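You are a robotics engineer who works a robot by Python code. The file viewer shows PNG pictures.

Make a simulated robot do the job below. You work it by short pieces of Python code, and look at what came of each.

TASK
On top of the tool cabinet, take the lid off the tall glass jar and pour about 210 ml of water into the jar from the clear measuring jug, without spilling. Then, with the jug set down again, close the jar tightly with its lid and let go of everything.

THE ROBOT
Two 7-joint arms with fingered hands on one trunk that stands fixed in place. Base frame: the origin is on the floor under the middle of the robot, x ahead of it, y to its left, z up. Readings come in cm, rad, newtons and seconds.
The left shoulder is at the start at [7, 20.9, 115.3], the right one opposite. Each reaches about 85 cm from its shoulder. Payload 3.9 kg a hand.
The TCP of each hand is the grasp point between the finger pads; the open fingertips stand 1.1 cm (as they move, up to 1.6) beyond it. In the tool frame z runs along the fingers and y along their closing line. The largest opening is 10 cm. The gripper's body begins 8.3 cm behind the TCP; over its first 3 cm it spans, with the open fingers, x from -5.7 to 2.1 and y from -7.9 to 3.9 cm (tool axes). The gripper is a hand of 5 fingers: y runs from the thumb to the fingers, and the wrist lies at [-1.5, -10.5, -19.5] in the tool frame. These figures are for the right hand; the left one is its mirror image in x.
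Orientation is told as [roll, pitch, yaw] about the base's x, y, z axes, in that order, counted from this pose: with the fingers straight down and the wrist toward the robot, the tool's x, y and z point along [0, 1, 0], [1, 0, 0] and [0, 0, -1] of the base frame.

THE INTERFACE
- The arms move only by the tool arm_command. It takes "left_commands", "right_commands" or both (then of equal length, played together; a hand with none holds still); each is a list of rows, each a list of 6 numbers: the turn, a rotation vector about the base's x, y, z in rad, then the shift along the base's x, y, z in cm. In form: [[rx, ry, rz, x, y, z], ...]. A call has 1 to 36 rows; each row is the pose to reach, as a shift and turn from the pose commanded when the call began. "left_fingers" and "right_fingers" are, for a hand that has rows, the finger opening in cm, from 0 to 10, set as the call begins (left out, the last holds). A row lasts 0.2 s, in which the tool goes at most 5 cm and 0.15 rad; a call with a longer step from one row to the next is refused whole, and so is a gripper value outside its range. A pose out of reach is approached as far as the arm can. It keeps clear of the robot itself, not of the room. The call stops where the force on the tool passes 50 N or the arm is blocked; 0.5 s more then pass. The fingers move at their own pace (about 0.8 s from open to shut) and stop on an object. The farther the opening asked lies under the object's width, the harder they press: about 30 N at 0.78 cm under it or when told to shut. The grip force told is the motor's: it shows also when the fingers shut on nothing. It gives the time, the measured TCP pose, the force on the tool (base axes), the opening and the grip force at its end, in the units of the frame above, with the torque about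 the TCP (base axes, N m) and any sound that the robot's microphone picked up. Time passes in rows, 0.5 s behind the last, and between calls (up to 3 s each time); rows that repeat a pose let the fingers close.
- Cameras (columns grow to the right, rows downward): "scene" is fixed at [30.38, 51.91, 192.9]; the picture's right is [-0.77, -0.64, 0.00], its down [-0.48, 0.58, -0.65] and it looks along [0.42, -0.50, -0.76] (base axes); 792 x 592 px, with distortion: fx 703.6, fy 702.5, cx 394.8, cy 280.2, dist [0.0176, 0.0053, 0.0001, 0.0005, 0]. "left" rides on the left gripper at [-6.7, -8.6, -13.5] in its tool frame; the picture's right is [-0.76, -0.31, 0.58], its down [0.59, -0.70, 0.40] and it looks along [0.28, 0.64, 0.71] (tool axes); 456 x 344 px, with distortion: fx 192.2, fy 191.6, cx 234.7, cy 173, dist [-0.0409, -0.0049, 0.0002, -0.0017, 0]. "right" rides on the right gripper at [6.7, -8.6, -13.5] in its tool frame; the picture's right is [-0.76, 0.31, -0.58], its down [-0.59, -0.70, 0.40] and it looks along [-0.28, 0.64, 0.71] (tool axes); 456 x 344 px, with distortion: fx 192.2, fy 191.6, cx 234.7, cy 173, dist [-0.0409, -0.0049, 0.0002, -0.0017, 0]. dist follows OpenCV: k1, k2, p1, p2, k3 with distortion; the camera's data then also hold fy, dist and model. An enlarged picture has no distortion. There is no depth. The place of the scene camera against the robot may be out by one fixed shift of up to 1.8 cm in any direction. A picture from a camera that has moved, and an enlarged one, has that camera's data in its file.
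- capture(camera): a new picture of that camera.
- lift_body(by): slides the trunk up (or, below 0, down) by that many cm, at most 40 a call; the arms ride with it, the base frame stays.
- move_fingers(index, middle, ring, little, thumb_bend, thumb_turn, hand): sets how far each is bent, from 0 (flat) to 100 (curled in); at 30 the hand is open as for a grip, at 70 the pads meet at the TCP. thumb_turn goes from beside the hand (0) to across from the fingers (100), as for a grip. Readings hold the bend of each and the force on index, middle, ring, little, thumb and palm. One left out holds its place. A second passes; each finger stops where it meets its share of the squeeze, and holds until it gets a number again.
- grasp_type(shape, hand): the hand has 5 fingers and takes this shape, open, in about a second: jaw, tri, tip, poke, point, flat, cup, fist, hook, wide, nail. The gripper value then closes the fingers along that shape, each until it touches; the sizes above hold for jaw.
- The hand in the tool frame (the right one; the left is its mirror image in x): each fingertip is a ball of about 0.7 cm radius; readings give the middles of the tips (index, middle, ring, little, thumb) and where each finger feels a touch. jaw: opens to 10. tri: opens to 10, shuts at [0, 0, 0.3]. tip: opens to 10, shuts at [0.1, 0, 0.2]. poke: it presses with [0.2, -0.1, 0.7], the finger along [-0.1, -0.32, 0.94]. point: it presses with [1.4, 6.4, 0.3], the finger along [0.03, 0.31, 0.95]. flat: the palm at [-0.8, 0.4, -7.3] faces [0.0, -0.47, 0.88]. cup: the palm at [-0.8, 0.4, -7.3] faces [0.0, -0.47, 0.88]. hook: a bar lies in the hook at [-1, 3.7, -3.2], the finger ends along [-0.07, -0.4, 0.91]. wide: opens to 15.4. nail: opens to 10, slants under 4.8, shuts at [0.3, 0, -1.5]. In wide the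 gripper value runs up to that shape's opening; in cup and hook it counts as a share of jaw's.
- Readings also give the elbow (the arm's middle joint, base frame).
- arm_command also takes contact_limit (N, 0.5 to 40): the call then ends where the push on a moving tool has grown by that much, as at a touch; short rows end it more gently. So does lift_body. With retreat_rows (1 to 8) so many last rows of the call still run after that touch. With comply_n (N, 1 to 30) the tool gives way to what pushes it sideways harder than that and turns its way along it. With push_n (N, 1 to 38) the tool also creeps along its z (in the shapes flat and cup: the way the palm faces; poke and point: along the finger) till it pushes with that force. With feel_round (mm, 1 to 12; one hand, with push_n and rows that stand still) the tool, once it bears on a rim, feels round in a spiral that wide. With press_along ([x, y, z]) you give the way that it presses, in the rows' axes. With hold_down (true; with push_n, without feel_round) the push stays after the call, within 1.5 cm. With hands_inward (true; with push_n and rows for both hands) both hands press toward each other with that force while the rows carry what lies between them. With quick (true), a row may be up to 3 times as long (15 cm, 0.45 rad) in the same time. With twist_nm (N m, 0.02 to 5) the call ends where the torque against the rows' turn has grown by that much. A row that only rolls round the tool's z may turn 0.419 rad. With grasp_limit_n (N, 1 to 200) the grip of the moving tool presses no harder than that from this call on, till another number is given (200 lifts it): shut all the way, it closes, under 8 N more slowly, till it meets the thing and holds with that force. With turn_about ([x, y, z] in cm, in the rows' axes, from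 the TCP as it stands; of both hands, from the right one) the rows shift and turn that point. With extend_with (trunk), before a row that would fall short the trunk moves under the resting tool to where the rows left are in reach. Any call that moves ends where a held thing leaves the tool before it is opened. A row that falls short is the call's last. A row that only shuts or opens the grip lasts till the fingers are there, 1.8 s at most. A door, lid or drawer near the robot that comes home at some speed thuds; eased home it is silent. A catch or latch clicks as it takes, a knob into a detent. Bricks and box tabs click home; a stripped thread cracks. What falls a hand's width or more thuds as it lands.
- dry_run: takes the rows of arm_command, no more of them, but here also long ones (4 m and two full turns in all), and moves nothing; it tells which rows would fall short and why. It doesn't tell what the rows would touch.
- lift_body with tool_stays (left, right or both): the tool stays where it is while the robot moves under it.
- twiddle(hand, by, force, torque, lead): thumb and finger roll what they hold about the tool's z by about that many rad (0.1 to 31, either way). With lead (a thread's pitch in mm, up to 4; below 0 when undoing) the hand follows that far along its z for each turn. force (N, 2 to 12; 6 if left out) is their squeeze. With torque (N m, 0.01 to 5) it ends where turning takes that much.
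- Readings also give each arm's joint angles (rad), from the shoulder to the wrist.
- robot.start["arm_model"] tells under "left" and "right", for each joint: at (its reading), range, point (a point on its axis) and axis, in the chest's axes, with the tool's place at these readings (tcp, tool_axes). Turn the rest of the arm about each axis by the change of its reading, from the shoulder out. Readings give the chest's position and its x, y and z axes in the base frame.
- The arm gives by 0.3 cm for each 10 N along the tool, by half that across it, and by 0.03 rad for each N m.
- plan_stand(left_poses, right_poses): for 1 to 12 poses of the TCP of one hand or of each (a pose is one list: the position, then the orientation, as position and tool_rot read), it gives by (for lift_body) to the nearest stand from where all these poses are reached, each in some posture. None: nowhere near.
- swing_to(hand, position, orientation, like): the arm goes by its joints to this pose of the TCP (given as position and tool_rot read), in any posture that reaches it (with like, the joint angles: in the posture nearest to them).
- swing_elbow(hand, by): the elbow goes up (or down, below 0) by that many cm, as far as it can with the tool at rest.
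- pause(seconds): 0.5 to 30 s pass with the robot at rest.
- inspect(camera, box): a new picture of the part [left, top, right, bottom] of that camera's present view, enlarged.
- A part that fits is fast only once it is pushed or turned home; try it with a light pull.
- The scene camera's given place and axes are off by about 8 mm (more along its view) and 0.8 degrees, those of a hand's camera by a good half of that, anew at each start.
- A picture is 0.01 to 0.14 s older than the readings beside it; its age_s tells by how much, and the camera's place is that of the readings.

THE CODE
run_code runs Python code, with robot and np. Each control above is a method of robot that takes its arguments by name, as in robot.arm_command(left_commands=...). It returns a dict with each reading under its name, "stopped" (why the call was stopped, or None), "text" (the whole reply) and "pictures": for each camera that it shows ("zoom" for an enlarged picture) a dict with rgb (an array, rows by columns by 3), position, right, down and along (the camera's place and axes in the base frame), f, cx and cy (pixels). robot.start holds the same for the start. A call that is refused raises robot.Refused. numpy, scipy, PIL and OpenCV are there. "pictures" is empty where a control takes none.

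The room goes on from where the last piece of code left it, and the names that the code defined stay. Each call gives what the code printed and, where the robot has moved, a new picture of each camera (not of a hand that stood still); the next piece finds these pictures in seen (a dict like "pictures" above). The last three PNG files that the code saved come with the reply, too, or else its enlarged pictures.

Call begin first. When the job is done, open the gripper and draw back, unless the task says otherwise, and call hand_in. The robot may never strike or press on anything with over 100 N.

Request:
begin()

```text
The code runs in /workdir/runs/start0.
time_s: 0.0
left_position: [45.32, 14.8, 135.85]
left_tool_rot: [-0.003, 0.0, 0.002]
left_ft_force: [0.3, 0.3, 0.1]
left_ft_torque: [0.02, -0.01, 0.01]
left_grip_width: 9.98
left_finger_force: 0.2
left_shape: jaw
left_bend: [30.0, 30.0, 30.0, 30.0, 30.0, 98.0]
left_finger forces: [0.0, 0.1, 0.0, 0.1, 0.0, 0.1]
left_fingertips: [[-0.6, 5.49, 0.04], [1.01, 5.69, 0.36], [2.81, 5.79, 0.03], [4.3, 5.4, -2.14], [0.02, -5.81, 0.31]]
left_joint angles: [2.902, 0.681, 1.072, 1.555, 1.478, 1.894, -3.011]
left_elbow: [14.05, 37.31, 138.28]
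right_position: [44.22, -20.82, 142.31]
right_tool_rot: [-0.001, 0.001, 0.0]
right_ft_force: [-0.8, -0.1, 0.5]
right_ft_torque: [0.02, -0.02, 0.02]
right_grip_width: 9.98
right_finger_force: 0.1
right_shape: jaw
right_bend: [30.0, 30.0, 30.0, 30.0, 30.0, 98.0]
right_finger forces: [0.0, 0.0, 0.0, 0.0, 0.1, 0.0]
right_fingertips: [[0.64, 5.51, -0.01], [-1.12, 5.69, 0.38], [-2.81, 5.63, 0.0], [-4.24, 5.3, -2.13], [0.02, -5.82, 0.32]]
right_joint angles: [2.96, 0.648, 1.026, 1.29, -0.302, -2.086, 1.222]
right_elbow: [13.12, -36.3, 139.22]
trunk travel left (down, up): [-79.5, 4.5]
chest position: [-0.03, -0.01, 115.27]
chest axes: [[1.0, 0.0, 0.0], [0.0, 1.0, 0.0], [0.0, 0.0, 1.0]]
at 0 s; pictures: scene, right, left
```

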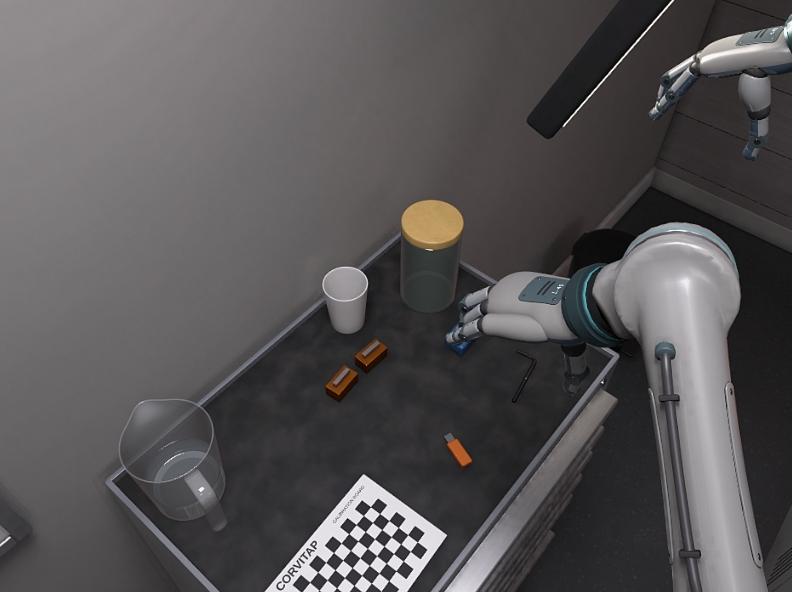

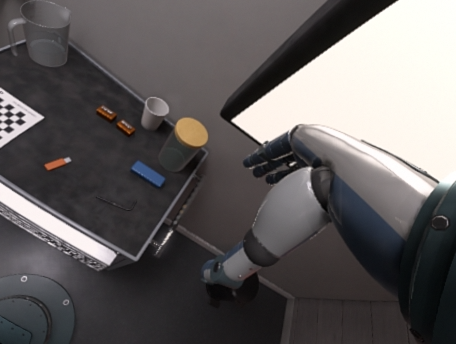

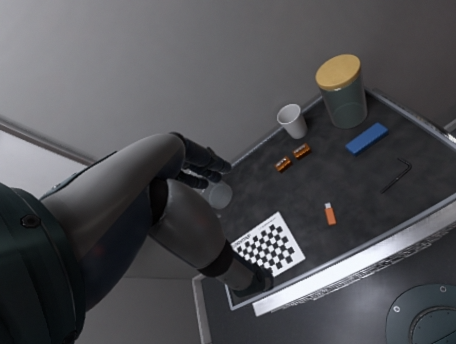

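```python
import json
s=robot.start
for k,v in s.items():
    if k=='pictures':
        for c,p in v.items():
            print(c,{a:(b if a!='rgb' else b.shape) for a,b in p.items()})
    else: print(k,v)
from PIL import Image
a=robot.inspect(camera='scene',box=[90,370,270,550])
b=robot.inspect(camera='scene',box=[360,180,520,340])
print({k:v for k,v in a['pictures']['zoom'].items() if k!='rgb'}, a['pictures']['zoom']['rgb'].shape)
```

```text
stopped None
text time_s: 0.0
left_position: [45.32, 14.8, 135.85]
left_tool_rot: [-0.003, 0.0, 0.002]
left_ft_force: [0.3, 0.3, 0.1]
left_ft_torque: [0.02, -0.01, 0.01]
left_grip_width: 9.98
left_finger_force: 0.2
left_shape: jaw
left_bend: [30.0, 30.0, 30.0, 30.0, 30.0, 98.0]
left_finger forces: [0.0, 0.1, 0.0, 0.1, 0.0, 0.1]
left_fingertips: [[-0.6, 5.49, 0.04], [1.01, 5.69, 0.36], [2.81, 5.79, 0.03], [4.3, 5.4, -2.14], [0.02, -5.81, 0.31]]
left_joint angles: [2.902, 0.681, 1.072, 1.555, 1.478, 1.894, -3.011]
left_elbow: [14.05, 37.31, 138.28]
right_position: [44.22, -20.82, 142.31]
right_tool_rot: [-0.001, 0.001, 0.0]
right_ft_force: [-0.8, -0.1, 0.5]
right_ft_torque: [0.02, -0.02, 0.02]
right_grip_width: 9.98
right_finger_force: 0.1
right_shape: jaw
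right_bend: [30.0, 30.0, 30.0, 30.0, 30.0, 98.0]
right_finger forces: [0.0, 0.0, 0.0, 0.0, 0.1, 0.0]
right_fingertips: [[0.64, 5.51, -0.01], [-1.12, 5.69, 0.38], [-2.81, 5.63, 0.0], [-4.24, 5.3, -2.13], [0.02, -5.82, 0.32]]
right_joint angles: [2.96, 0.648, 1.026, 1.29, -0.302, -2.086, 1.222]
right_elbow: [13.12, -36.3, 139.22]
trunk travel left (down, up): [-79.5, 4.5]
chest position: [-0.03, -0.01, 115.27]
chest axes: [[1.0, 0.0, 0.0], [0.0, 1.0, 0.0], [0.0, 0.0, 1.0]]
time_s 0.0
left_position [45.32, 14.8, 135.85]
left_tool_rot [-0.003, 0.0, 0.002]
left_ft_force [0.3, 0.3, 0.1]
left_ft_torque [0.02, -0.01, 0.01]
left_grip_width 9.98
left_finger_force 0.2
left_shape jaw
left_bend [30.0, 30.0, 30.0, 30.0, 30.0, 98.0]
left_finger forces [0.0, 0.1, 0.0, 0.1, 0.0, 0.1]
left_fingertips [[-0.6, 5.49, 0.04], [1.01, 5.69, 0.36], [2.81, 5.79, 0.03], [4.3, 5.4, -2.14], [0.02, -5.81, 0.31]]
left_joint angles [2.902, 0.681, 1.072, 1.555, 1.478, 1.894, -3.011]
left_elbow [14.05, 37.31, 138.28]
right_position [44.22, -20.82, 142.31]
right_tool_rot [-0.001, 0.001, 0.0]
right_ft_force [-0.8, -0.1, 0.5]
right_ft_torque [0.02, -0.02, 0.02]
right_grip_width 9.98
right_finger_force 0.1
right_shape jaw
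right_bend [30.0, 30.0, 30.0, 30.0, 30.0, 98.0]
right_finger forces [0.0, 0.0, 0.0, 0.0, 0.1, 0.0]
right_fingertips [[0.64, 5.51, -0.01], [-1.12, 5.69, 0.38], [-2.81, 5.63, 0.0], [-4.24, 5.3, -2.13], [0.02, -5.82, 0.32]]
right_joint angles [2.96, 0.648, 1.026, 1.29, -0.302, -2.086, 1.222]
right_elbow [13.12, -36.3, 139.22]
trunk travel left (down, up) [-79.5, 4.5]
chest position [-0.03, -0.01, 115.27]
chest axes [[1.0, 0.0, 0.0], [0.0, 1.0, 0.0], [0.0, 0.0, 1.0]]
scene {'position': array([ 30.38,  51.91, 192.9 ]), 'right': array([-0.7702, -0.6379,  0.    ]), 'down': array([-0.4837,  0.5841, -0.6518]), 'along': array([ 0.4158, -0.502 , -0.7584]), 'f': 703.6, 'cx': 394.8, 'cy': 280.2, 'fy': 702.5, 'dist': array([0.0176, 0.0053, 0.0001, 0.0005, 0.    ]), 'model': 'radial', 'age_s': 0.089, 'rgb': (592, 792, 3)}
right {'position': array([ 35.66, -13.63, 155.7 ]), 'right': array([ 0.3081, -0.7565,  0.5769]), 'down': array([-0.7023, -0.59  , -0.3986]), 'along': array([ 0.6418, -0.2822, -0.7131]), 'f': 192.2, 'cx': 234.7, 'cy': 173.0, 'fy': 191.6, 'dist': array([-0.0409, -0.0049,  0.0002, -0.0017,  0.    ]), 'model': 'radial', 'age_s': 0.031, 'rgb': (344, 456, 3)}
left {'position': array([ 36.73,   8.06, 149.2 ]), 'right': array([-0.3063, -0.7579, -0.576 ]), 'down': array([-0.7041,  0.5876, -0.3988]), 'along': array([ 0.6407,  0.2834, -0.7136]), 'f': 192.2, 'cx': 234.7, 'cy': 173.0, 'fy': 191.6, 'dist': array([-0.0409, -0.0049,  0.0002, -0.0017,  0.    ]), 'model': 'radial', 'age_s': 0.04, 'rgb': (344, 456, 3)}
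arm_model {'left': {'at': [2.90283, 0.68138, 1.07163, 1.55456, 1.47864, 1.89298, -3.00999], 'range': [[-1.15192, 2.96706], [-0.40143, 2.56563], [-2.56563, 2.56563], [0.03491, 2.51327], [-2.86234, 2.86234], [-2.86234, 2.86234], [-3.00197, 3.00197]], 'point': [[7.0, 13.95, 0.0], [7.0, 20.87, 0.0], [8.58, 26.32, 6.52], [14.06, 37.0, 23.0], [21.03, 31.66, 29.93], [34.75, 16.28, 39.92], [38.06, 16.27, 35.53]], 'axis': [[0.0, -1.0, 0.0], [-0.9716, 0.0, 0.2365], [-0.1837, -0.6298, -0.7547], [0.7817, 0.3719, -0.5006], [-0.5989, 0.6716, -0.4363], [-0.2118, 0.8589, 0.4664], [-0.6023, 0.0004, 0.7983]], 'slides': [False, False, False, False, False, False, False], 'tcp': [45.28, 14.76, 20.43], 'tool_axes': [[-0.0015, 1.0, -0.0016], [1.0, 0.0015, 0.0006], [0.0006, -0.0016, -1.0]]}, 'right': {'at': [2.96008, 0.64839, 1.02573, 1.2891, -0.30229, -2.08549, 1.22121], 'range': [[-1.15192, 2.96706], [-0.40143, 2.56563], [-2.56563, 2.56563], [0.03491, 2.51327], [-2.86234, 2.86234], [-2.86234, 2.86234], [-3.00197, 3.00197]], 'point': [[7.0, -13.95, 0.0], [7.0, -20.87, 0.0], [8.24, -26.09, 6.78], [12.93, -36.25, 23.82], [19.52, -33.29, 32.35], [33.71, -22.14, 46.46], [37.02, -22.14, 42.07]], 'axis': [[0.0, -1.0, 0.0], [0.9836, 0.0, -0.1805], [0.1439, -0.6039, 0.784], [-0.7845, 0.4133, 0.4624], [0.6195, 0.4868, 0.6159], [0.9507, -0.2966, 0.0902], [0.6019, 0.0001, -0.7986]], 'slides': [False, False, False, False, False, False, False], 'tcp': [44.23, -20.64, 26.96], 'tool_axes': [[-0.0001, 1.0, 0.0], [1.0, 0.0001, 0.0001], [0.0001, 0.0, -1.0]]}}
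{'position': array([ 30.38,  51.91, 192.9 ]), 'right': array([-0.7702, -0.6379,  0.    ]), 'down': array([-0.4837,  0.5841, -0.6518]), 'along': array([ 0.4158, -0.502 , -0.7584]), 'f': 2300.7, 'cx': 1096.2, 'cy': -293.2, 'age_s': 0.089} (588, 792, 3)
at 0 s; pictures: 002_zoom.png, 003_zoom.png
```

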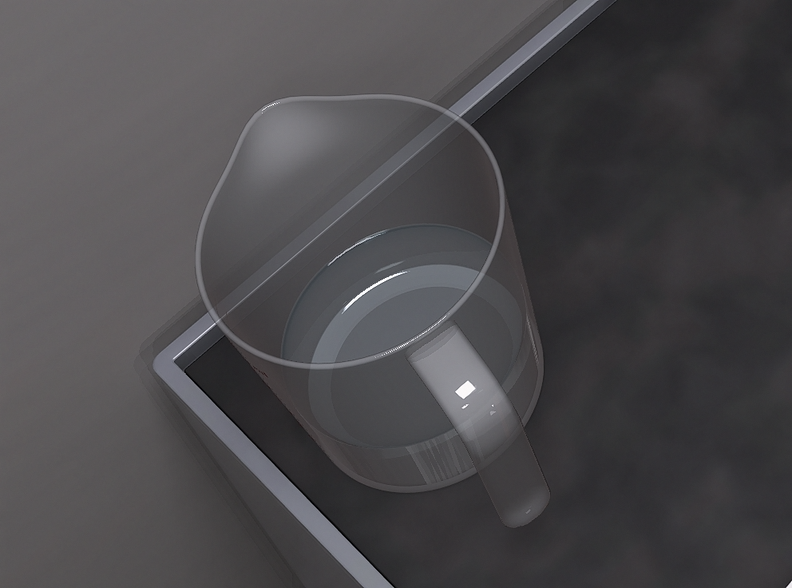

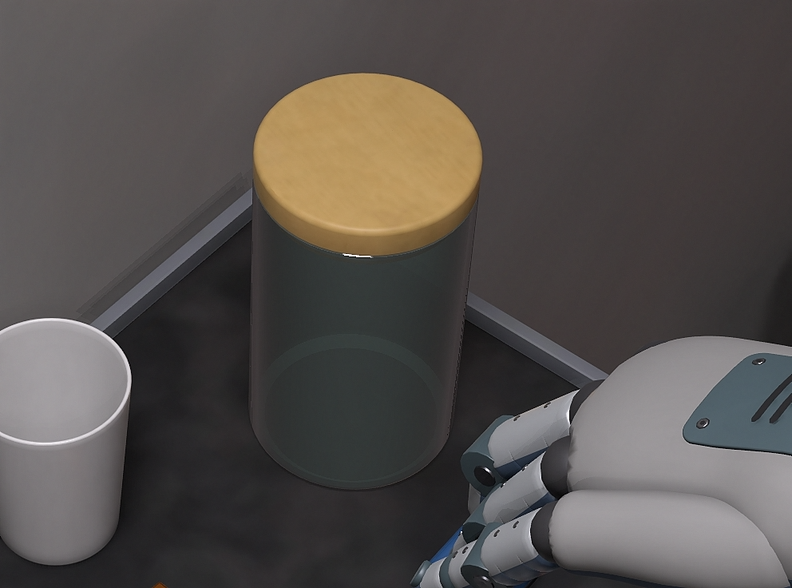

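```python
import cv2, numpy as np
from scipy.spatial.transform import Rotation as Rot
from scipy.optimize import least_squares
np.set_printoptions(precision=2,suppress=True,linewidth=150)
def K_(p):
    return np.array([[p['f'],0,p['cx']],[0,p.get('fy',p['f']),p['cy']],[0,0,1.]])
def ray(p,u,v):
    d=np.array(p.get('dist',np.zeros(5)),float)
    x,y=cv2.undistortPoints(np.array([[[u,v]]],float),K_(p),d)[0,0]
    r=x*np.array(p['right'])+y*np.array(p['down'])+np.array(p['along'])
    return np.array(p['position'],float), r/np.linalg.norm(r)
def proj(p,X):
    X=np.atleast_2d(np.array(X,float))-p['position']
    C=np.stack([X@p['right'],X@p['down'],X@p['along']],1)
    d=np.array(p.get('dist',np.zeros(5)),float)
    return cv2.projectPoints(C,np.zeros(3),np.zeros(3),K_(p),d)[0][:,0]
def onz(p,u,v,z):
    o,r=ray(p,u,v); return o+r*(z-o[2])/r[2]
def tri(obs):
    A=np.zeros((3,3));b=np.zeros(3);R=[]
    for p,u,v in obs:
        o,r=ray(p,u,v);M=np.eye(3)-np.outer(r,r);A+=M;b+=M@o;R.append((o,M))
    X=np.linalg.solve(A,b)
    return X,[round(float(np.linalg.norm(M@(X-o))),2) for o,M in R]
def zoom(cam,box):
    return robot.inspect(camera=cam,box=[int(x) for x in box])['pictures']['zoom']
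S0=robot.start['pictures']
sc,rc,lc=S0['scene'],S0['right'],S0['left']
print('lid',tri([(sc,432.5,220),(rc,191,131),(lc,338,70)]))
print('usb',tri([(sc,459,452),(rc,55,164),(lc,331,215)]))
print('cup rim',tri([(sc,345,283),(rc,156,105),(lc,289,113)]))
print('board corner',tri([(sc,447,535),(rc,44,118),(lc,305,258)]))
print('board corner2',tri([(sc,364,475),(lc,279,211)]))
print('cab corner',tri([(sc,618,354),(rc,137,260)]))
print('lamp corner',tri([(sc,548,137),(rc,222,116)]))
zr=zoom('right',[120,85,240,205]); zl=zoom('left',[270,40,400,170]); zs=zoom('scene',[480,0,792,234])
```

```text
lid (array([ 75.98, -12.85, 113.72]), [1.3, 0.34, 1.16])
usb (array([53.11,  8.94, 97.6 ]), [0.91, 0.22, 0.99])
cup rim (array([ 82.59,   0.97, 106.18]), [1.11, 0.25, 1.05])
board corner (array([ 50.57,  18.71, 102.28]), [3.96, 8.72, 4.95])
board corner2 (array([61.54, 20.48, 97.62]), [0.84, 0.84])
cab corner (array([ 43.72, -21.47,  98.45]), [0.52, 0.52])
lamp corner (array([ 60.99, -15.48, 136.93]), [0.43, 0.43])
at 0 s; pictures: 004_zoom.png, 005_zoom.png, 006_zoom.png
```

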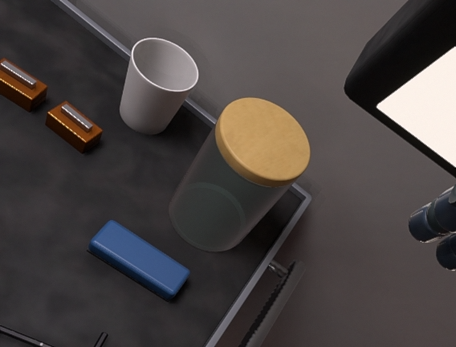

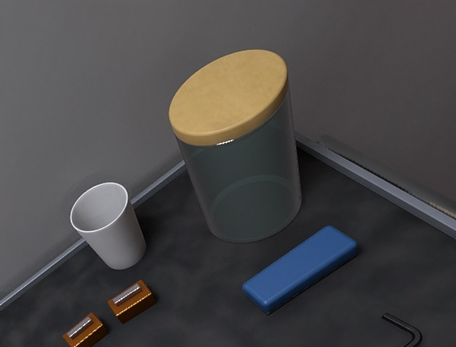

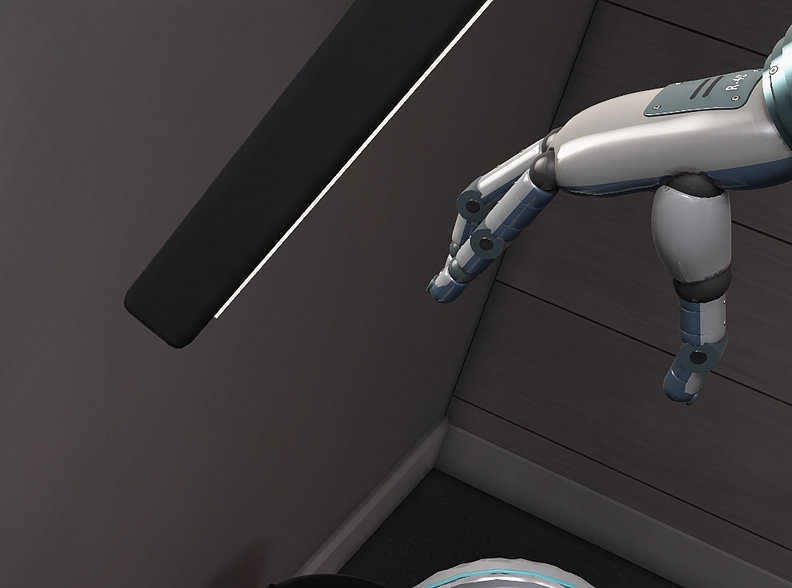

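```python
for n,(u,v) in dict(cabFL=(106,483),cabFR=(398,233),cabNR=(618,354),near=(438,591),left=(213,591),jugbase=(188,487),jarbase=(428,289),cupbase=(347,320),blue=(460,347),key=(525,375),sh1=(342,385),sh2=(371,357),usb=(459,452),b1=(364,475),b2=(447,535)).items():
    print(n,onz(sc,u,v,97.3))
print('lid edges',onz(sc,402,220,113.7),onz(sc,463,220,113.7))
z1=zoom('right',[200,0,456,190]); z2=zoom('right',[0,0,100,80]); z3=zoom('scene',[130,455,190,515])
```

```text
cabFL [90.19 44.49 97.3 ]
cabFR [ 89.88 -20.88  97.3 ]
cabNR [ 44.42 -22.4   97.3 ]
near [44.61 25.99 97.3 ]
left [67.05 44.53 97.3 ]
jugbase [80.67 37.46 97.3 ]
jarbase [ 76.95 -13.54  97.3 ]
cupbase [83.36  0.75 97.3 ]
blue [65.16 -7.01 97.3 ]
key [53.91 -9.22 97.3 ]
sh1 [75.24 10.9  97.3 ]
sh2 [75.2   3.91 97.3 ]
usb [54.08  8.42 97.3 ]
b1 [62.51 20.1  97.3 ]
b2 [48.06 19.42 97.3 ]
lid edges [ 81.04 -11.06 113.7 ] [ 73.51 -17.29 113.7 ]
at 0 s; pictures: 007_zoom.png, 008_zoom.png, 009_zoom.png
```

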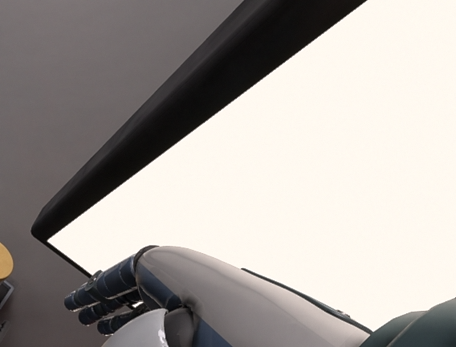

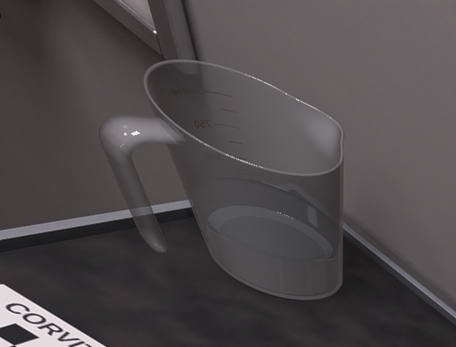

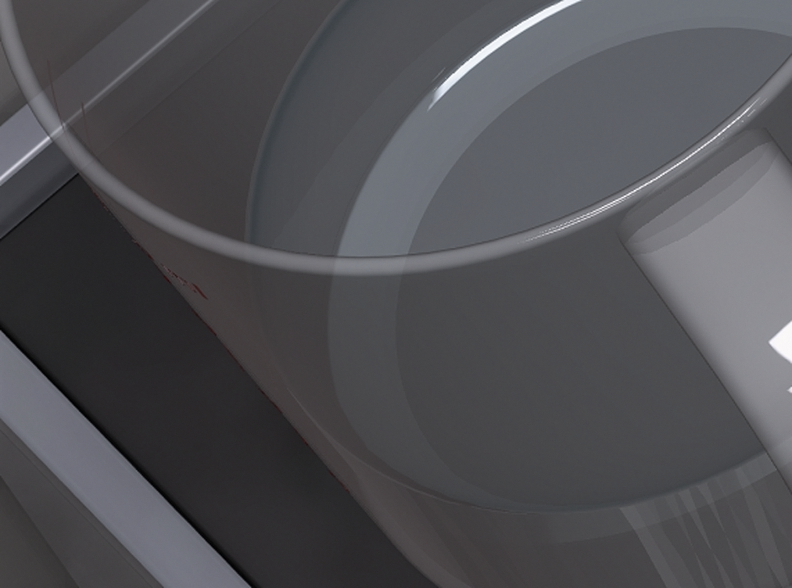

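```python
C,res=tri([(zs,217,317),(z1,48,241)]);print(C,res)
def plane(p,a,b):
    o,r1=ray(p,*a);_,r2=ray(p,*b);n=np.cross(r1,r2);return n/np.linalg.norm(n)
n1=plane(zs,(217,317),(490,0));n2=plane(z1,(48,241),(365,0));d=np.cross(n1,n2);d/=np.linalg.norm(d);print('edge dir',d)
n3=plane(z1,(48,241),(90,277)); e=np.cross(d,n3); e/=np.linalg.norm(e);print('other edge',e,'normal',np.cross(d,e))
print('jug',tri([(a['pictures']['zoom'],268,103),(z2,342,137)]), tri([(a['pictures']['zoom'],527,520),(z2,163,250)]),tri([(a['pictures']['zoom'],432,343),(z2,180,135)]))
```

```text
[ 59.9  -16.97 138.23] [0.4, 0.4]
edge dir [-0.39 -0.03  0.92]
other edge [ 0.04 -1.   -0.02] normal [0.92 0.03 0.4 ]
jug (array([ 87.97,  35.71, 109.48]), [0.7, 0.7]) (array([71.72, 38.82, 98.68]), [0.14, 0.14]) (array([ 75.2 ,  38.01, 109.09]), [0.19, 0.19])
at 0 s; pictures: none, as the robot has not moved
```

```python
import time,datetime
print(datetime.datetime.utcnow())
for t in (1,1,1,5,5,5,20,20):
    r=robot.pause(seconds=t); print(t,r['left_ft_force'],r['left_ft_torque'],r['right_ft_force'],r['right_ft_torque'])
print(r['text'])
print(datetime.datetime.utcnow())
```

```text
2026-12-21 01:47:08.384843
1 [0.4, 0.2, 0.0] [-0.03, 0.03, -0.02] [-0.5, 0.5, -0.9] [0.0, 0.02, -0.05]
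1 [-0.2, -0.3, -0.9] [-0.01, 0.02, 0.04] [-0.5, 1.0, -0.1] [0.02, -0.01, -0.03]
1 [-0.7, 0.6, -0.1] [-0.02, 0.0, 0.01] [-0.9, 0.5, -0.1] [0.02, 0.01, 0.02]
5 [0.0, 0.9, 0.7] [0.01, 0.0, 0.01] [-0.3, 0.1, -1.2] [0.01, -0.01, 0.04]
5 [-0.1, -0.6, -0.3] [0.02, 0.01, 0.02] [0.2, 0.3, -0.2] [-0.01, 0.0, 0.05]
5 [0.1, 0.2, -0.7] [0.0, 0.01, -0.02] [0.3, 0.2, -0.1] [-0.01, 0.02, -0.01]
20 [0.5, -0.1, -0.4] [0.02, -0.02, -0.01] [0.2, 0.4, 0.3] [-0.05, -0.01, 0.0]
20 [0.5, 0.1, -0.6] [0.0, -0.02, 0.04] [0.9, 0.4, -0.6] [-0.01, 0.01, -0.02]
time_s: 58.0
left_position: [45.32, 14.8, 135.85]
left_tool_rot: [-0.003, 0.0, 0.002]
left_ft_force: [0.5, 0.1, -0.6]
left_mean force: [0.0, -0.01, -0.02]
left_ft_torque: [0.0, -0.02, 0.04]
left_grip_width: 9.98
left_finger_force: 0.1
left_shape: jaw
left_bend: [30.0, 30.0, 30.0, 30.0, 30.0, 98.0]
left_finger forces: [0.0, 0.0, 0.0, 0.0, 0.1, 0.0]
left_fingertips: [[-0.6, 5.49, 0.04], [1.01, 5.69, 0.36], [2.81, 5.79, 0.03], [4.3, 5.4, -2.14], [0.02, -5.81, 0.31]]
left_joint angles: [2.902, 0.681, 1.072, 1.555, 1.478, 1.894, -3.011]
left_elbow: [14.05, 37.31, 138.28]
right_position: [44.21, -20.83, 142.31]
right_tool_rot: [-0.001, 0.001, 0.0]
right_ft_force: [0.9, 0.4, -0.6]
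right_mean force: [0.0, 0.03, -0.03]
right_ft_torque: [-0.01, 0.01, -0.02]
right_grip_width: 9.98
right_finger_force: 0.0
right_shape: jaw
right_bend: [30.0, 30.0, 30.0, 30.0, 30.0, 98.0]
right_finger forces: [0.1, 0.0, 0.1, 0.0, 0.0, 0.0]
right_fingertips: [[0.64, 5.51, -0.01], [-1.12, 5.69, 0.38], [-2.81, 5.63, 0.0], [-4.24, 5.3, -2.13], [0.02, -5.82, 0.32]]
right_joint angles: [2.96, 0.648, 1.026, 1.29, -0.302, -2.086, 1.222]
right_elbow: [12.97, -36.12, 139.22]
trunk travel left (down, up): [-79.5, 4.5]
chest position: [-0.03, -0.01, 115.27]
chest axes: [[1.0, 0.0, 0.0], [0.0, 1.0, 0.0], [0.0, 0.0, 1.0]]
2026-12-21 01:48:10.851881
at 58 s; pictures: scene
```

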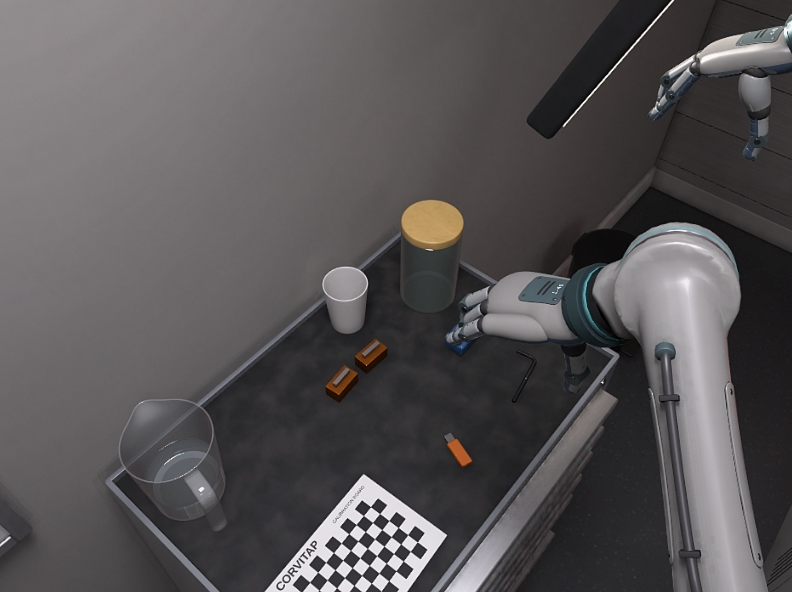

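```python
R0=np.array([[0,1,0],[1,0,0],[0,0,-1.]]).T
def rpy2R(rpy): return Rot.from_euler('xyz',rpy).as_matrix()@R0
def R2rpy(R): return Rot.from_matrix(R@R0.T).as_euler('xyz')
def rv(v): return Rot.from_rotvec(np.array(v,float)).as_matrix()
D=np.pi/180
AM=robot.start['arm_model']
ST={'r':r}
def upd(r):
    ST['r']=r; return r
def pose(h):
    r=ST['r']; return np.array(r[h+'_position']),rpy2R(r[h+'_tool_rot'])
def chest(): return np.array(ST['r']['chest position'])
def fk(h,q,cz=None):
    m=AM[h];R=np.eye(3);t=np.zeros(3);pts=[]
    for i in range(7):
        p=np.array(m['point'][i]);a=np.array(m['axis'][i]);a=a/np.linalg.norm(a)
        pts.append(R@p+t)
        Ri=rv(a*(q[i]-m['at'][i]));t=t+R@(p-Ri@p);R=R@Ri
    c=chest().copy()
    if cz is not None:c[2]=cz
    return R@np.array(m['tcp'])+t+c,R@np.array(m['tool_axes']).T,np.array(pts)+c
def ik(h,P,R,q0,cz=None,w=0.02):
    lo,hi=np.array(AM[h]['range']).T
    q0=np.clip(q0,lo+1e-3,hi-1e-3)
    def f(q):
        p,Rr,_=fk(h,q,cz);return np.r_[p-P,30*Rot.from_matrix(Rr@R.T).as_rotvec(),w*(q-q0)]
    s=least_squares(f,q0,bounds=(lo,hi),max_nfev=100);return s.x,np.linalg.norm(s.fun[:6])
def side(h,psi,pitch=0):
    # hand level, index finger on top, fingers heading psi (deg), pitched down by pitch
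    z=np.array([np.cos(psi*D),np.sin(psi*D),0]);x=np.array([0,0,1. if h=='right' else -1.]);y=np.cross(z,x)
    R=np.stack([x,y,z],1); ax=np.cross([0,0,1],z)
    return rv(ax*pitch*D)@R
def rep(r,hs=('left','right'),full=False):
    if r.get('stopped'):print('STOPPED',r['stopped'])
    for h in hs:
        print(h,'P',r[h+'_position'],'rot',r[h+'_tool_rot'],'F',r[h+'_ft_force'],'T',r[h+'_ft_torque'],'w',r[h+'_grip_width'],'gf',r[h+'_finger_force'],'mean',r.get(h+'_mean force'))
        if full: print('   q',r[h+'_joint angles'],'elb',r[h+'_elbow'],'bend',r[h+'_bend'],'ff',r[h+'_finger forces'],'\n   tips',r[h+'_fingertips'],{k:v for k,v in r.items() if k.startswith(h) and 'touch' in k})
    for k in r:
        if 'sound' in k or 'heard' in k: print(k,r[k])
def rows_to(h,P,R=None,step=3,astep=0.1,n=None):
    p0,Rc=pose(h);d=np.array(P,float)-p0
    w=np.zeros(3) if R is None else Rot.from_matrix(R@Rc.T).as_rotvec()
    if n is None:n=int(max(1,np.ceil(np.linalg.norm(d)/step),np.ceil(np.linalg.norm(w)/astep)))
    return [[float(x) for x in np.r_[w,d]*(i+1)/n] for i in range(n)]
def go(h,P,R=None,step=3,astep=0.1,fingers=None,n=None,quiet=False,**kw):
    rows=rows_to(h,P,R,step,astep,n);k={h+'_commands':rows}
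    if fingers is not None:k[h+'_fingers']=fingers
    r=upd(robot.arm_command(**k,**kw))
    if not quiet or r.get('stopped'):rep(r,(h,))
    return r
def dry(h,P,R=None):
    print(robot.dry_run(**{h+'_commands':rows_to(h,P,R,4.5,0.14)})['text'])
for h in('left','right'):
    p,R,pts=fk(h,r[h+'_joint angles']);print(p,pose(h)[0],R2rpy(R),pts[3])
rng=np.random.default_rng(0)
def sols(h,P,R,cz=None,N=25):
    lo,hi=np.array(AM[h]['range']).T;out=[]
    for i in range(N):
        q,e=ik(h,np.array(P,float),R,rng.uniform(lo,hi),cz,w=0.001)
        if e<0.1: out.append((q,fk(h,q,cz)[2]))
    return out
for q,pts in sols('right',[76.5,-13,107],side('right',30,10)): print(q,pts[3],pts[5])
```

```text
[ 45.25  14.74 135.66] [ 45.32  14.8  135.85] [-0.  0.  0.] [ 14.05  36.98 138.27]
[ 44.19 -20.62 142.21] [ 44.21 -20.83 142.31] [-0.  0.  0.] [ 12.9  -36.25 139.1 ]
[ 1.42  0.71  1.59  1.58 -2.82 -1.17 -2.93] [ 30.52 -37.4  111.84] [ 54.38 -13.62 108.91]
[ 2.06  0.46  0.7   1.58 -2.6  -1.09 -2.34] [ 31.56 -31.89 125.91] [ 54.38 -13.63 108.91]
[ 1.67  0.68  1.27  1.58 -0.23  1.16 -0.22] [ 31.09 -36.85 116.77] [ 54.38 -13.62 108.91]
[ 0.99  0.6   2.18  1.58 -0.46  1.14 -0.79] [ 28.93 -35.02 102.76] [ 54.38 -13.63 108.91]
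[ 2.31 -0.31 -0.07  1.58 -2.5  -0.79 -1.51] [ 29.33 -12.34 131.58] [ 54.38 -13.63 108.91]
[ 2.27  0.07  0.26  1.58 -2.51 -0.94 -1.91] [ 30.82 -22.01 131.67] [ 54.38 -13.63 108.91]
[2.14 0.37 0.57 1.58 0.   1.06 0.34] [ 31.5  -29.72 127.9 ] [ 54.38 -13.62 108.91]
[ 1.87  0.61  1.    1.58 -0.15  1.14 -0.04] [ 31.43 -35.3  121.02] [ 54.38 -13.62 108.91]
[ 1.64  0.69  1.31  1.58 -0.24  1.16 -0.25] [ 31.03 -36.99 116.13] [ 54.38 -13.62 108.91]
[ 0.8   0.44  2.47  1.58 -0.54  1.09 -1.01] [ 27.78 -31.5   98.14] [ 54.38 -13.63 108.91]
[ 2.3  -0.4  -0.15  1.58  0.24  0.75  1.35] [ 28.87 -10.03 130.81] [ 54.38 -13.62 108.91]
[ 2.11  0.4   0.62  1.58 -0.02  1.07  0.3 ] [ 31.53 -30.53 127.22] [ 54.38 -13.62 108.91]
[ 0.87  0.51  2.35  1.58 -0.51  1.12 -0.92] [ 28.26 -33.13  99.92] [ 54.38 -13.63 108.91]
[ 1.97  0.54  0.84  1.58 -0.1   1.12  0.09] [ 31.54 -33.79 123.57] [ 54.38 -13.62 108.91]
[ 0.87  0.51  2.35  1.58 -0.51  1.12 -0.92] [ 28.28 -33.19 100.  ] [ 54.38 -13.63 108.91]
at 58 s; pictures: none, as the robot has not moved
```

```python
dry('right',[36,-28,120])
r=go('right',[39,-23,138])
r=go('right',[38,-28,118]); rep(r,('right',),True)
def simswing(h,P,R,like,n=10):
    q0=np.array(ST['r'][h+'_joint angles']);q1,e=ik(h,np.array(P,float),R,np.array(like),w=0.05);print('q1',q1,'err',e)
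    for s in np.linspace(0,1,n+1):
        p,Rr,pts=fk(h,q0+(q1-q0)*s);print(round(s,1),'tcp',p,'wrist',pts[5],'elb',pts[3])
    return q1
q1=simswing('right',[52,-22,116],side('right',30,10),[1.3,0.8,1.0,2.2,-0.15,1.14,0])
```

```text
every row is in reach
right fingertips at the last pose, as now bent (base frame): [[41.5, -27.2, 120.0], [41.7, -28.9, 119.6], [41.7, -30.6, 120.0], [41.3, -32.1, 122.1], [30.2, -27.8, 119.7]]
right P [39.0, -22.72, 137.96] rot [-0.001, -0.001, 0.0] F [0.4, -0.1, -0.4] T [0.0, 0.0, -0.01] w 9.98 gf 0.2 mean None
right P [37.9, -27.95, 118.15] rot [-0.001, 0.001, 0.0] F [0.2, -1.0, 0.0] T [0.01, 0.0, 0.0] w 9.98 gf 0.1 mean None
right P [37.9, -27.95, 118.15] rot [-0.001, 0.001, 0.0] F [0.2, -1.0, 0.0] T [0.01, 0.0, 0.0] w 9.98 gf 0.1 mean None
   q [2.628, 1.569, 1.34, 2.295, -0.726, -2.11, 1.457] elb [9.18, -49.72, 117.64] bend [30.0, 30.0, 30.0, 30.0, 30.0, 98.0] ff [0.0, 0.1, 0.0, 0.0, 0.0, 0.0] 
   tips [[0.64, 5.51, -0.01], [-1.12, 5.69, 0.38], [-2.81, 5.63, 0.0], [-4.24, 5.3, -2.13], [0.02, -5.82, 0.32]] {}
q1 [ 2.97  1.4   0.28  2.51 -0.04  1.29 -0.46] err 2.2105476885391555
0.0 tcp [ 37.9  -28.02 117.93] wrist [ 27.41 -29.53 137.44] elb [  9.   -49.67 117.47]
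0.1 tcp [ 36.82 -20.21 116.79] wrist [ 28.68 -28.47 135.73] elb [  9.37 -49.62 117.75]
0.2 tcp [ 35.48 -13.44 117.7 ] wrist [ 29.77 -27.48 133.94] elb [  9.7  -49.56 118.03]
0.3 tcp [ 34.75  -8.22 120.24] wrist [ 30.67 -26.56 132.07] elb [  9.99 -49.51 118.31]
0.4 tcp [ 35.32  -4.86 123.67] wrist [ 31.39 -25.74 130.15] elb [ 10.24 -49.45 118.59]
0.5 tcp [ 37.52  -3.54 127.01] wrist [ 31.93 -25.   128.19] elb [ 10.44 -49.39 118.88]
0.6 tcp [ 41.2   -4.26 129.26] wrist [ 32.29 -24.37 126.22] elb [ 10.59 -49.33 119.17]
0.7 tcp [ 45.76  -6.87 129.56] wrist [ 32.48 -23.85 124.24] elb [ 10.7  -49.28 119.45]
0.8 tcp [ 50.2  -11.06 127.41] wrist [ 32.5  -23.44 122.27] elb [ 10.76 -49.22 119.74]
0.9 tcp [ 53.36 -16.36 122.8 ] wrist [ 32.36 -23.14 120.34] elb [ 10.78 -49.17 120.03]
1.0 tcp [ 54.15 -22.18 116.27] wrist [ 32.06 -22.94 118.45] elb [ 10.75 -49.13 120.31]
at 61 s; pictures: scene, right
```

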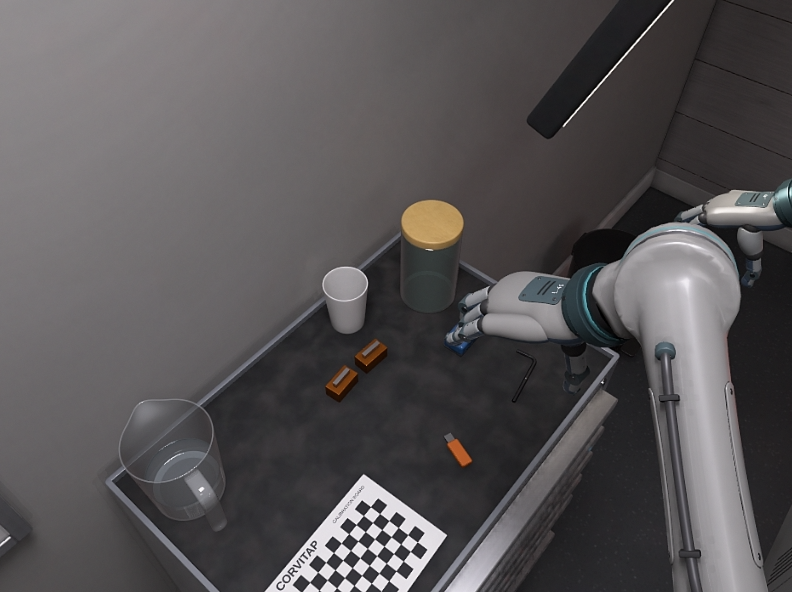

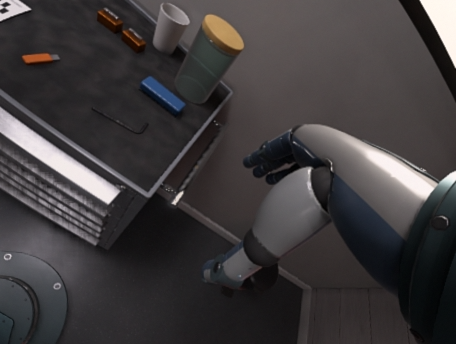

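```python
R2=seen['right']
q1=simswing('right',[60,-20,113],side('right',30,10),[2.0,1.0,1.0,2.2,-0.15,1.2,0])
q2=simswing('right',[60,-20,113],side('right',30,10),[2.0,1.0,1.0,2.2,-2.6,-1.2,-2.3])
```

```text
q1 [ 2.16  1.23  0.94  2.31 -0.2   1.33 -0.35] err 7.351959814175073e-05
0.0 tcp [ 37.9  -28.02 117.93] wrist [ 27.41 -29.53 137.44] elb [  9.   -49.67 117.47]
0.1 tcp [ 37.56 -20.4  116.82] wrist [ 29.37 -28.5  135.8 ] elb [  9.7  -49.56 118.11]
0.2 tcp [ 37.1  -13.7  117.61] wrist [ 31.15 -27.49 133.98] elb [ 10.45 -49.41 118.67]
0.3 tcp [ 37.32  -8.44 119.89] wrist [ 32.76 -26.5  131.98] elb [ 11.26 -49.24 119.17]
0.4 tcp [ 38.79  -4.95 122.89] wrist [ 34.16 -25.54 129.82] elb [ 12.1  -49.04 119.59]
0.5 tcp [ 41.76  -3.42 125.7 ] wrist [ 35.35 -24.61 127.54] elb [ 12.99 -48.8  119.93]
0.6 tcp [ 46.    -3.85 127.37] wrist [ 36.32 -23.72 125.15] elb [ 13.91 -48.55 120.19]
0.7 tcp [ 50.92  -6.09 127.11] wrist [ 37.06 -22.87 122.66] elb [ 14.85 -48.26 120.36]
0.8 tcp [ 55.58  -9.84 124.52] wrist [ 37.57 -22.07 120.11] elb [ 15.81 -47.95 120.45]
0.9 tcp [ 58.93 -14.65 119.63] wrist [ 37.85 -21.32 117.52] elb [ 16.79 -47.61 120.46]
1.0 tcp [ 60. -20. 113.] wrist [ 37.88 -20.63 114.91] elb [ 17.76 -47.25 120.37]
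q1 [ 2.17  1.23  0.94  2.31 -2.6  -1.33 -2.75] err 0.0001030088767505486
0.0 tcp [ 37.9  -28.02 117.93] wrist [ 27.41 -29.53 137.44] elb [  9.   -49.67 117.47]
0.1 tcp [ 40.53 -30.22 116.68] wrist [ 29.37 -28.5  135.8 ] elb [  9.7  -49.56 118.11]
0.2 tcp [ 43.34 -32.37 116.06] wrist [ 31.16 -27.48 133.98] elb [ 10.45 -49.41 118.68]
0.3 tcp [ 46.31 -34.08 116.11] wrist [ 32.76 -26.49 131.98] elb [ 11.26 -49.24 119.18]
0.4 tcp [ 49.36 -34.98 116.68] wrist [ 34.16 -25.52 129.82] elb [ 12.11 -49.03 119.61]
0.5 tcp [ 52.35 -34.78 117.51] wrist [ 35.35 -24.59 127.54] elb [ 12.99 -48.8  119.95]
0.6 tcp [ 55.08 -33.33 118.18] wrist [ 36.32 -23.7  125.14] elb [ 13.91 -48.54 120.22]
0.7 tcp [ 57.36 -30.75 118.29] wrist [ 37.07 -22.85 122.66] elb [ 14.85 -48.25 120.4 ]
0.8 tcp [ 58.98 -27.35 117.51] wrist [ 37.57 -22.06 120.11] elb [ 15.81 -47.94 120.5 ]
0.9 tcp [ 59.86 -23.61 115.72] wrist [ 37.85 -21.31 117.52] elb [ 16.79 -47.6  120.51]
1.0 tcp [ 60. -20. 113.] wrist [ 37.88 -20.62 114.91] elb [ 17.76 -47.23 120.44]
at 61 s; pictures: none, as the robot has not moved
```

```python
r=upd(robot.swing_to(hand='right',position=[60,-20,113],orientation=list(map(float,R2rpy(side('right',30,10)))),like=list(map(float,q1))));rep(r,('right',),True)
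```

```text
right P [60.0, -20.09, 113.03] rot [1.398, -0.001, -1.042] F [0.8, -1.1, -0.4] T [0.0, -0.01, -0.01] w 9.98 gf 0.0 mean None
   q [2.211, 1.225, 0.89, 2.314, -0.202, 1.318, -0.333] elb [17.68, -47.36, 120.85] bend [30.0, 30.0, 30.0, 30.0, 30.0, 98.0] ff [0.1, 0.0, 0.1, 0.0, 0.1, 0.1] 
   tips [[0.64, 5.51, -0.01], [-1.12, 5.69, 0.38], [-2.81, 5.63, 0.0], [-4.31, 5.36, -2.12], [0.02, -5.82, 0.32]] {}
at 66 s; pictures: scene, right
```

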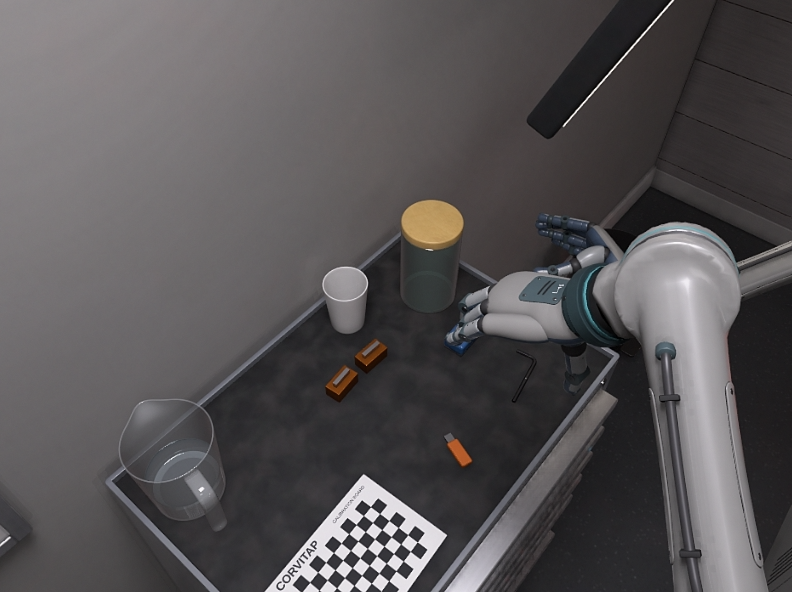

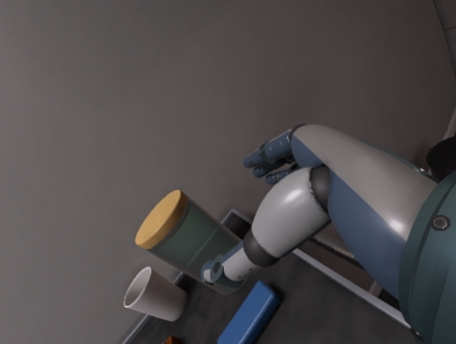

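```python
CUR=dict(S0); CUR.update(seen)
def cap(c):
    p=robot.capture(camera=c)['pictures'][c];CUR[c]=p;return p
def upright(p,X,size,W=800,H=800,up=(0,0,1)):
    o=np.array(p['position'],float);al=np.array(X,float)-o;dist=np.linalg.norm(al);al/=dist
    ri=np.cross(al,up);ri/=np.linalg.norm(ri);dn=np.cross(al,ri);f=W*dist/size
    v=dict(position=o,right=ri,down=dn,along=al,f=f,cx=W/2,cy=H/2)
    uu,vv=np.meshgrid(np.arange(W),np.arange(H))
    dirs=((uu-W/2)/f)[...,None]*ri+((vv-H/2)/f)[...,None]*dn+al
    x=dirs@p['right']/(dirs@p['along']);y=dirs@p['down']/(dirs@p['along'])
    if 'dist' in p:
        k1,k2,p1,p2,k3=p['dist'];r2=x*x+y*y;g=1+k1*r2+k2*r2*r2
        x,y=x*g+2*p1*x*y+p2*(r2+2*x*x),y*g+p1*(r2+2*y*y)+2*p2*x*y
    v['rgb']=cv2.remap(p['rgb'],(p['f']*x+p['cx']).astype('f4'),(p.get('fy',p['f'])*y+p['cy']).astype('f4'),cv2.INTER_CUBIC)
    return v
def save(p,name,gain=1.0):
    im=p['rgb'] if isinstance(p,dict) else p
    Image.fromarray(np.clip(im.astype(float)*gain,0,255).astype('u1')).save(name)
def look(c,X,size,name=None,gain=1.0,W=800,H=800,up=(0,0,1)):
    p=cap(c);X=np.array(X,float);o=p['position'];al=(X-o)/np.linalg.norm(X-o)
    ri=np.cross(al,up);ri/=np.linalg.norm(ri);dn=np.cross(al,ri)
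    c4=proj(p,[X+size/2*(a*ri+b*dn*H/W) for a in(-1,1) for b in(-1,1)])
    h,w=p['rgb'].shape[:2]
    box=[max(0,c4[:,0].min()),max(0,c4[:,1].min()),min(w,c4[:,0].max()),min(h,c4[:,1].max())]
    z=zoom(c,box);v=upright(z,X,size,W,H,up)
    if name:save(v,name,gain)
    return v
v1=look('right',[76.5,-13,106],24,'v1.png',1.4)
v2=look('right',[76.5,-13,112],12,'v2.png',1.4)
```

```text
at 66 s; pictures: v1.png, v2.png
```

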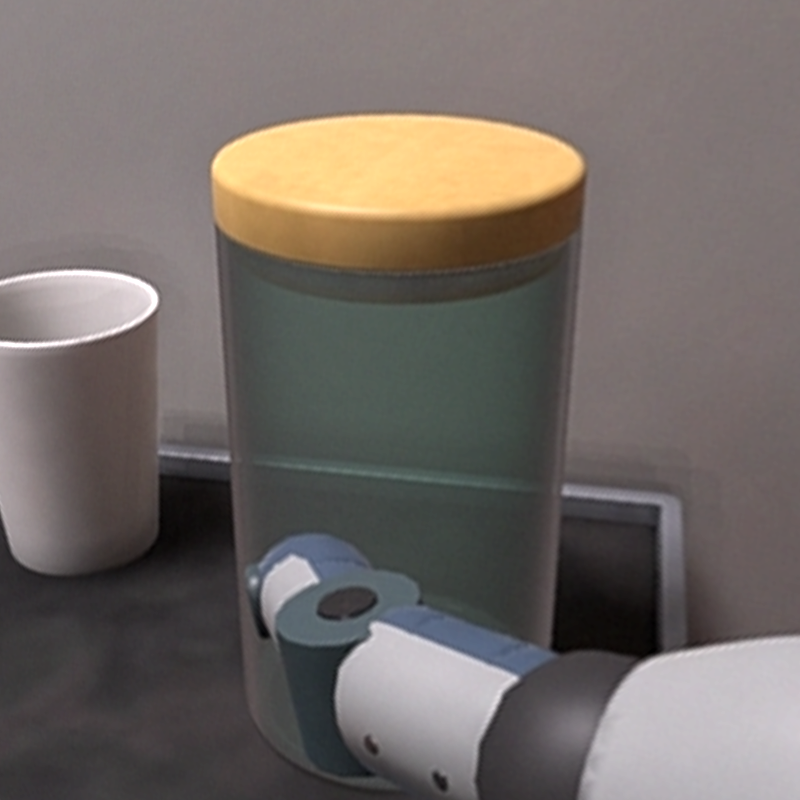

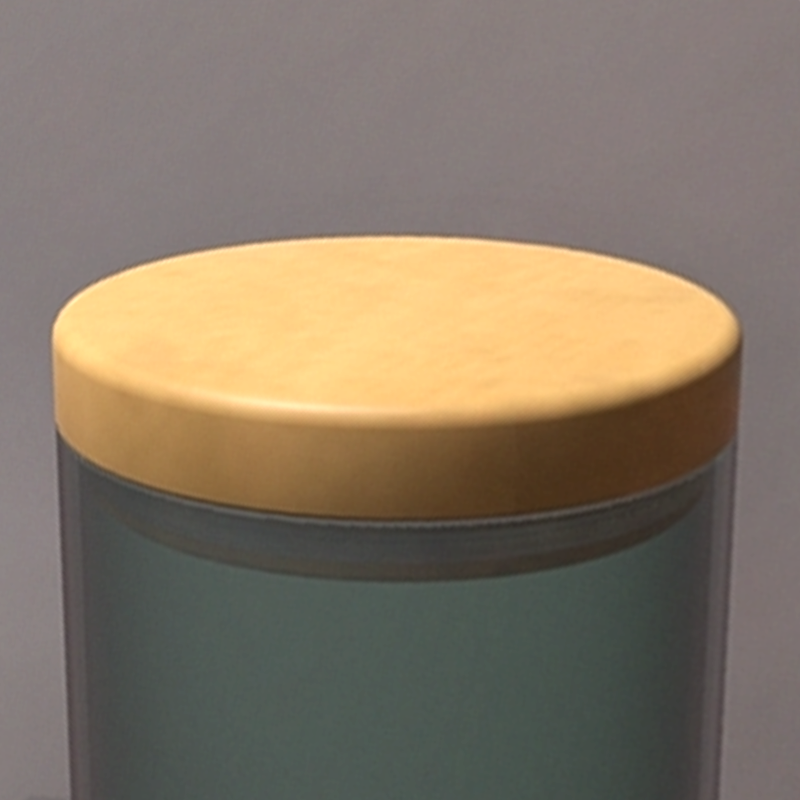

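```python
def lidmask(im):
    im=cv2.GaussianBlur(im,(3,3),0).astype(float);m=((im[...,0]-im[...,2])/(im[...,0]+8)>0.33)&(im[...,1]>0.55*im[...,0])&(im[...,0]>55)
    n,l,s,_=cv2.connectedComponentsWithStats(m.astype('u1'));return (l==1+np.argmax(s[1:,4]))
ANG=np.linspace(0,2*np.pi,32,endpoint=False);DIRS=np.stack([np.cos(ANG),np.sin(ANG)],1)
def support(m):
    y,x=np.nonzero(m);return (np.stack([x,y],1)@DIRS.T).max(0)+0.5
def circ(c,r,n=120,R=np.eye(3)):
    t=np.linspace(0,2*np.pi,n);return np.array(c)+r*np.stack([np.cos(t),np.sin(t),0*t],1)@R.T
def lidpts(x,y,z,r,t): return np.r_[circ([x,y,z],r-0.2),circ([x,y,z-0.2],r),circ([x,y,z-t],r)]
views=[b['pictures']['zoom'],zr,zl,v2]
sups=[support(lidmask(p['rgb'])) for p in views]
def fit(idx):
    def f(a):
        return np.concatenate([((proj(views[i],lidpts(*a))@DIRS.T).max(0)-sups[i])/views[i]['f']*np.linalg.norm(views[i]['position']-a[:3]) for i in idx])
    s=least_squares(f,[76.5,-13,113.7,5,1.5]);print(idx,s.x,np.sqrt(np.mean(s.fun**2)))
for idx in([0,1,2,3],[1,3],[1,2,3],[2,3],[0,3],[1,2]):fit(idx)
```

```text
[0, 1, 2, 3] [ 76.43 -12.96 113.29   5.03   1.41] 0.613804393581666
[1, 3] [ 76.65 -12.97 113.43   5.07   1.52] 0.039215225762103754
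[1, 2, 3] [ 76.3  -12.82 113.03   5.05   1.37] 0.4132444645919605
[2, 3] [ 75.75 -12.68 113.11   4.99   1.31] 0.3609403310602679
[0, 3] [ 76.74 -13.3  113.92   4.98   1.67] 0.41663206318349616
[1, 2] [ 76.98 -13.06 112.19   5.16   1.42] 0.4010206538743945
at 66 s; pictures: none, as the robot has not moved
```

```python
JAR0=np.array([76.6,-13.0]); 
r=upd(robot.grasp_type(shape='wide',hand='right'));rep(r,('right',),True)
Rj=side('right',30,6)
Pg=np.r_[JAR0,106.5]+0.8*Rj[:,2]
Ppre=Pg-11*Rj[:,2]+[0,0,0.5]
print(Pg,Ppre);dry('right',Ppre,Rj)
r=go('right',Ppre,Rj,step=1.5,fingers=15.4,contact_limit=5);rep(r,('right',),True)
```

```text
right P [60.02, -20.05, 113.05] rot [1.398, -0.001, -1.042] F [0.1, -0.8, -0.1] T [0.0, -0.02, -0.04] w 15.17 gf 0.0 mean None
   q [2.211, 1.223, 0.89, 2.314, -0.202, 1.318, -0.333] elb [17.68, -47.36, 120.85] bend [11.0, 15.0, 12.0, 0.0, 0.0, 100.0] ff [0.1, 0.0, 0.0, 0.0, 0.1, 0.0] 
   tips [[0.62, 8.22, -1.9], [-1.1, 8.22, -1.38], [-2.78, 8.12, -1.69], [-4.57, 7.31, -3.76], [-0.13, -8.39, -1.32]] {}
[ 77.29 -12.6  106.42] [ 67.81 -18.07 108.07]
every row is in reach
right fingertips at the last pose, as now bent (base frame): [[70.3, -26.0, 108.8], [70.5, -25.9, 107.1], [70.1, -26.0, 105.4], [67.6, -26.5, 103.9], [62.5, -11.4, 108.1]]
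right P [67.78, -17.9, 107.91] rot [1.464, -0.002, -1.05] F [-0.5, 0.1, 0.1] T [0.0, 0.03, 0.0] w 15.36 gf 0.0 mean None
right P [67.78, -17.9, 107.91] rot [1.464, -0.002, -1.05] F [-0.5, 0.1, 0.1] T [0.0, 0.03, 0.0] w 15.36 gf 0.0 mean None
   q [1.967, 0.935, 0.929, 1.99, -0.372, 1.286, -0.04] elb [25.43, -42.47, 120.83] bend [10.0, 13.0, 10.0, 0.0, 0.0, 100.0] ff [0.0, 0.0, 0.0, 0.1, 0.0, 0.1] 
   tips [[0.52, 8.26, -1.99], [-1.1, 8.38, -1.62], [-2.81, 8.37, -1.96], [-4.67, 7.55, -4.24], [-0.01, -8.49, -1.38]] {}
at 71 s; pictures: scene, right
```

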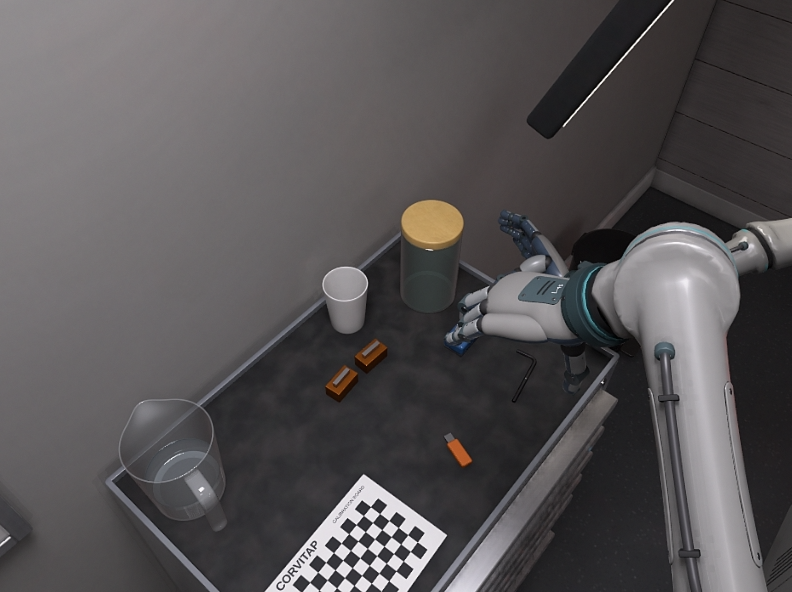

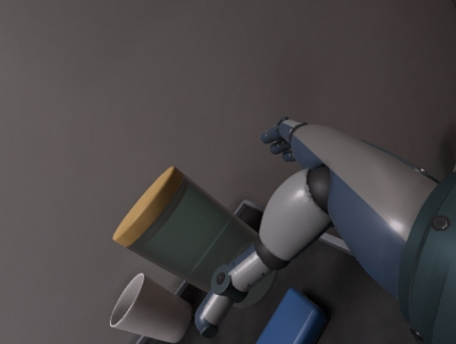

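```python
v3=look('right',[76.6,-13,112],15)
views.append(v3);sups.append(support(lidmask(v3['rgb'])))
for idx in([1,3,4],[3,4]):fit(idx)
v4=look('left',[68,-14,104],36,'v1.png',1.4)
v5=look('right',[74,-11,102],26,'v2.png',1.6)
```

```text
[1, 3, 4] [ 76.53 -12.99 113.52   5.06   1.51] 0.05215912895042169
[3, 4] [ 75.7  -13.12 113.67   4.9    1.46] 0.031148875407725107
at 71 s; pictures: v1.png, v2.png
```

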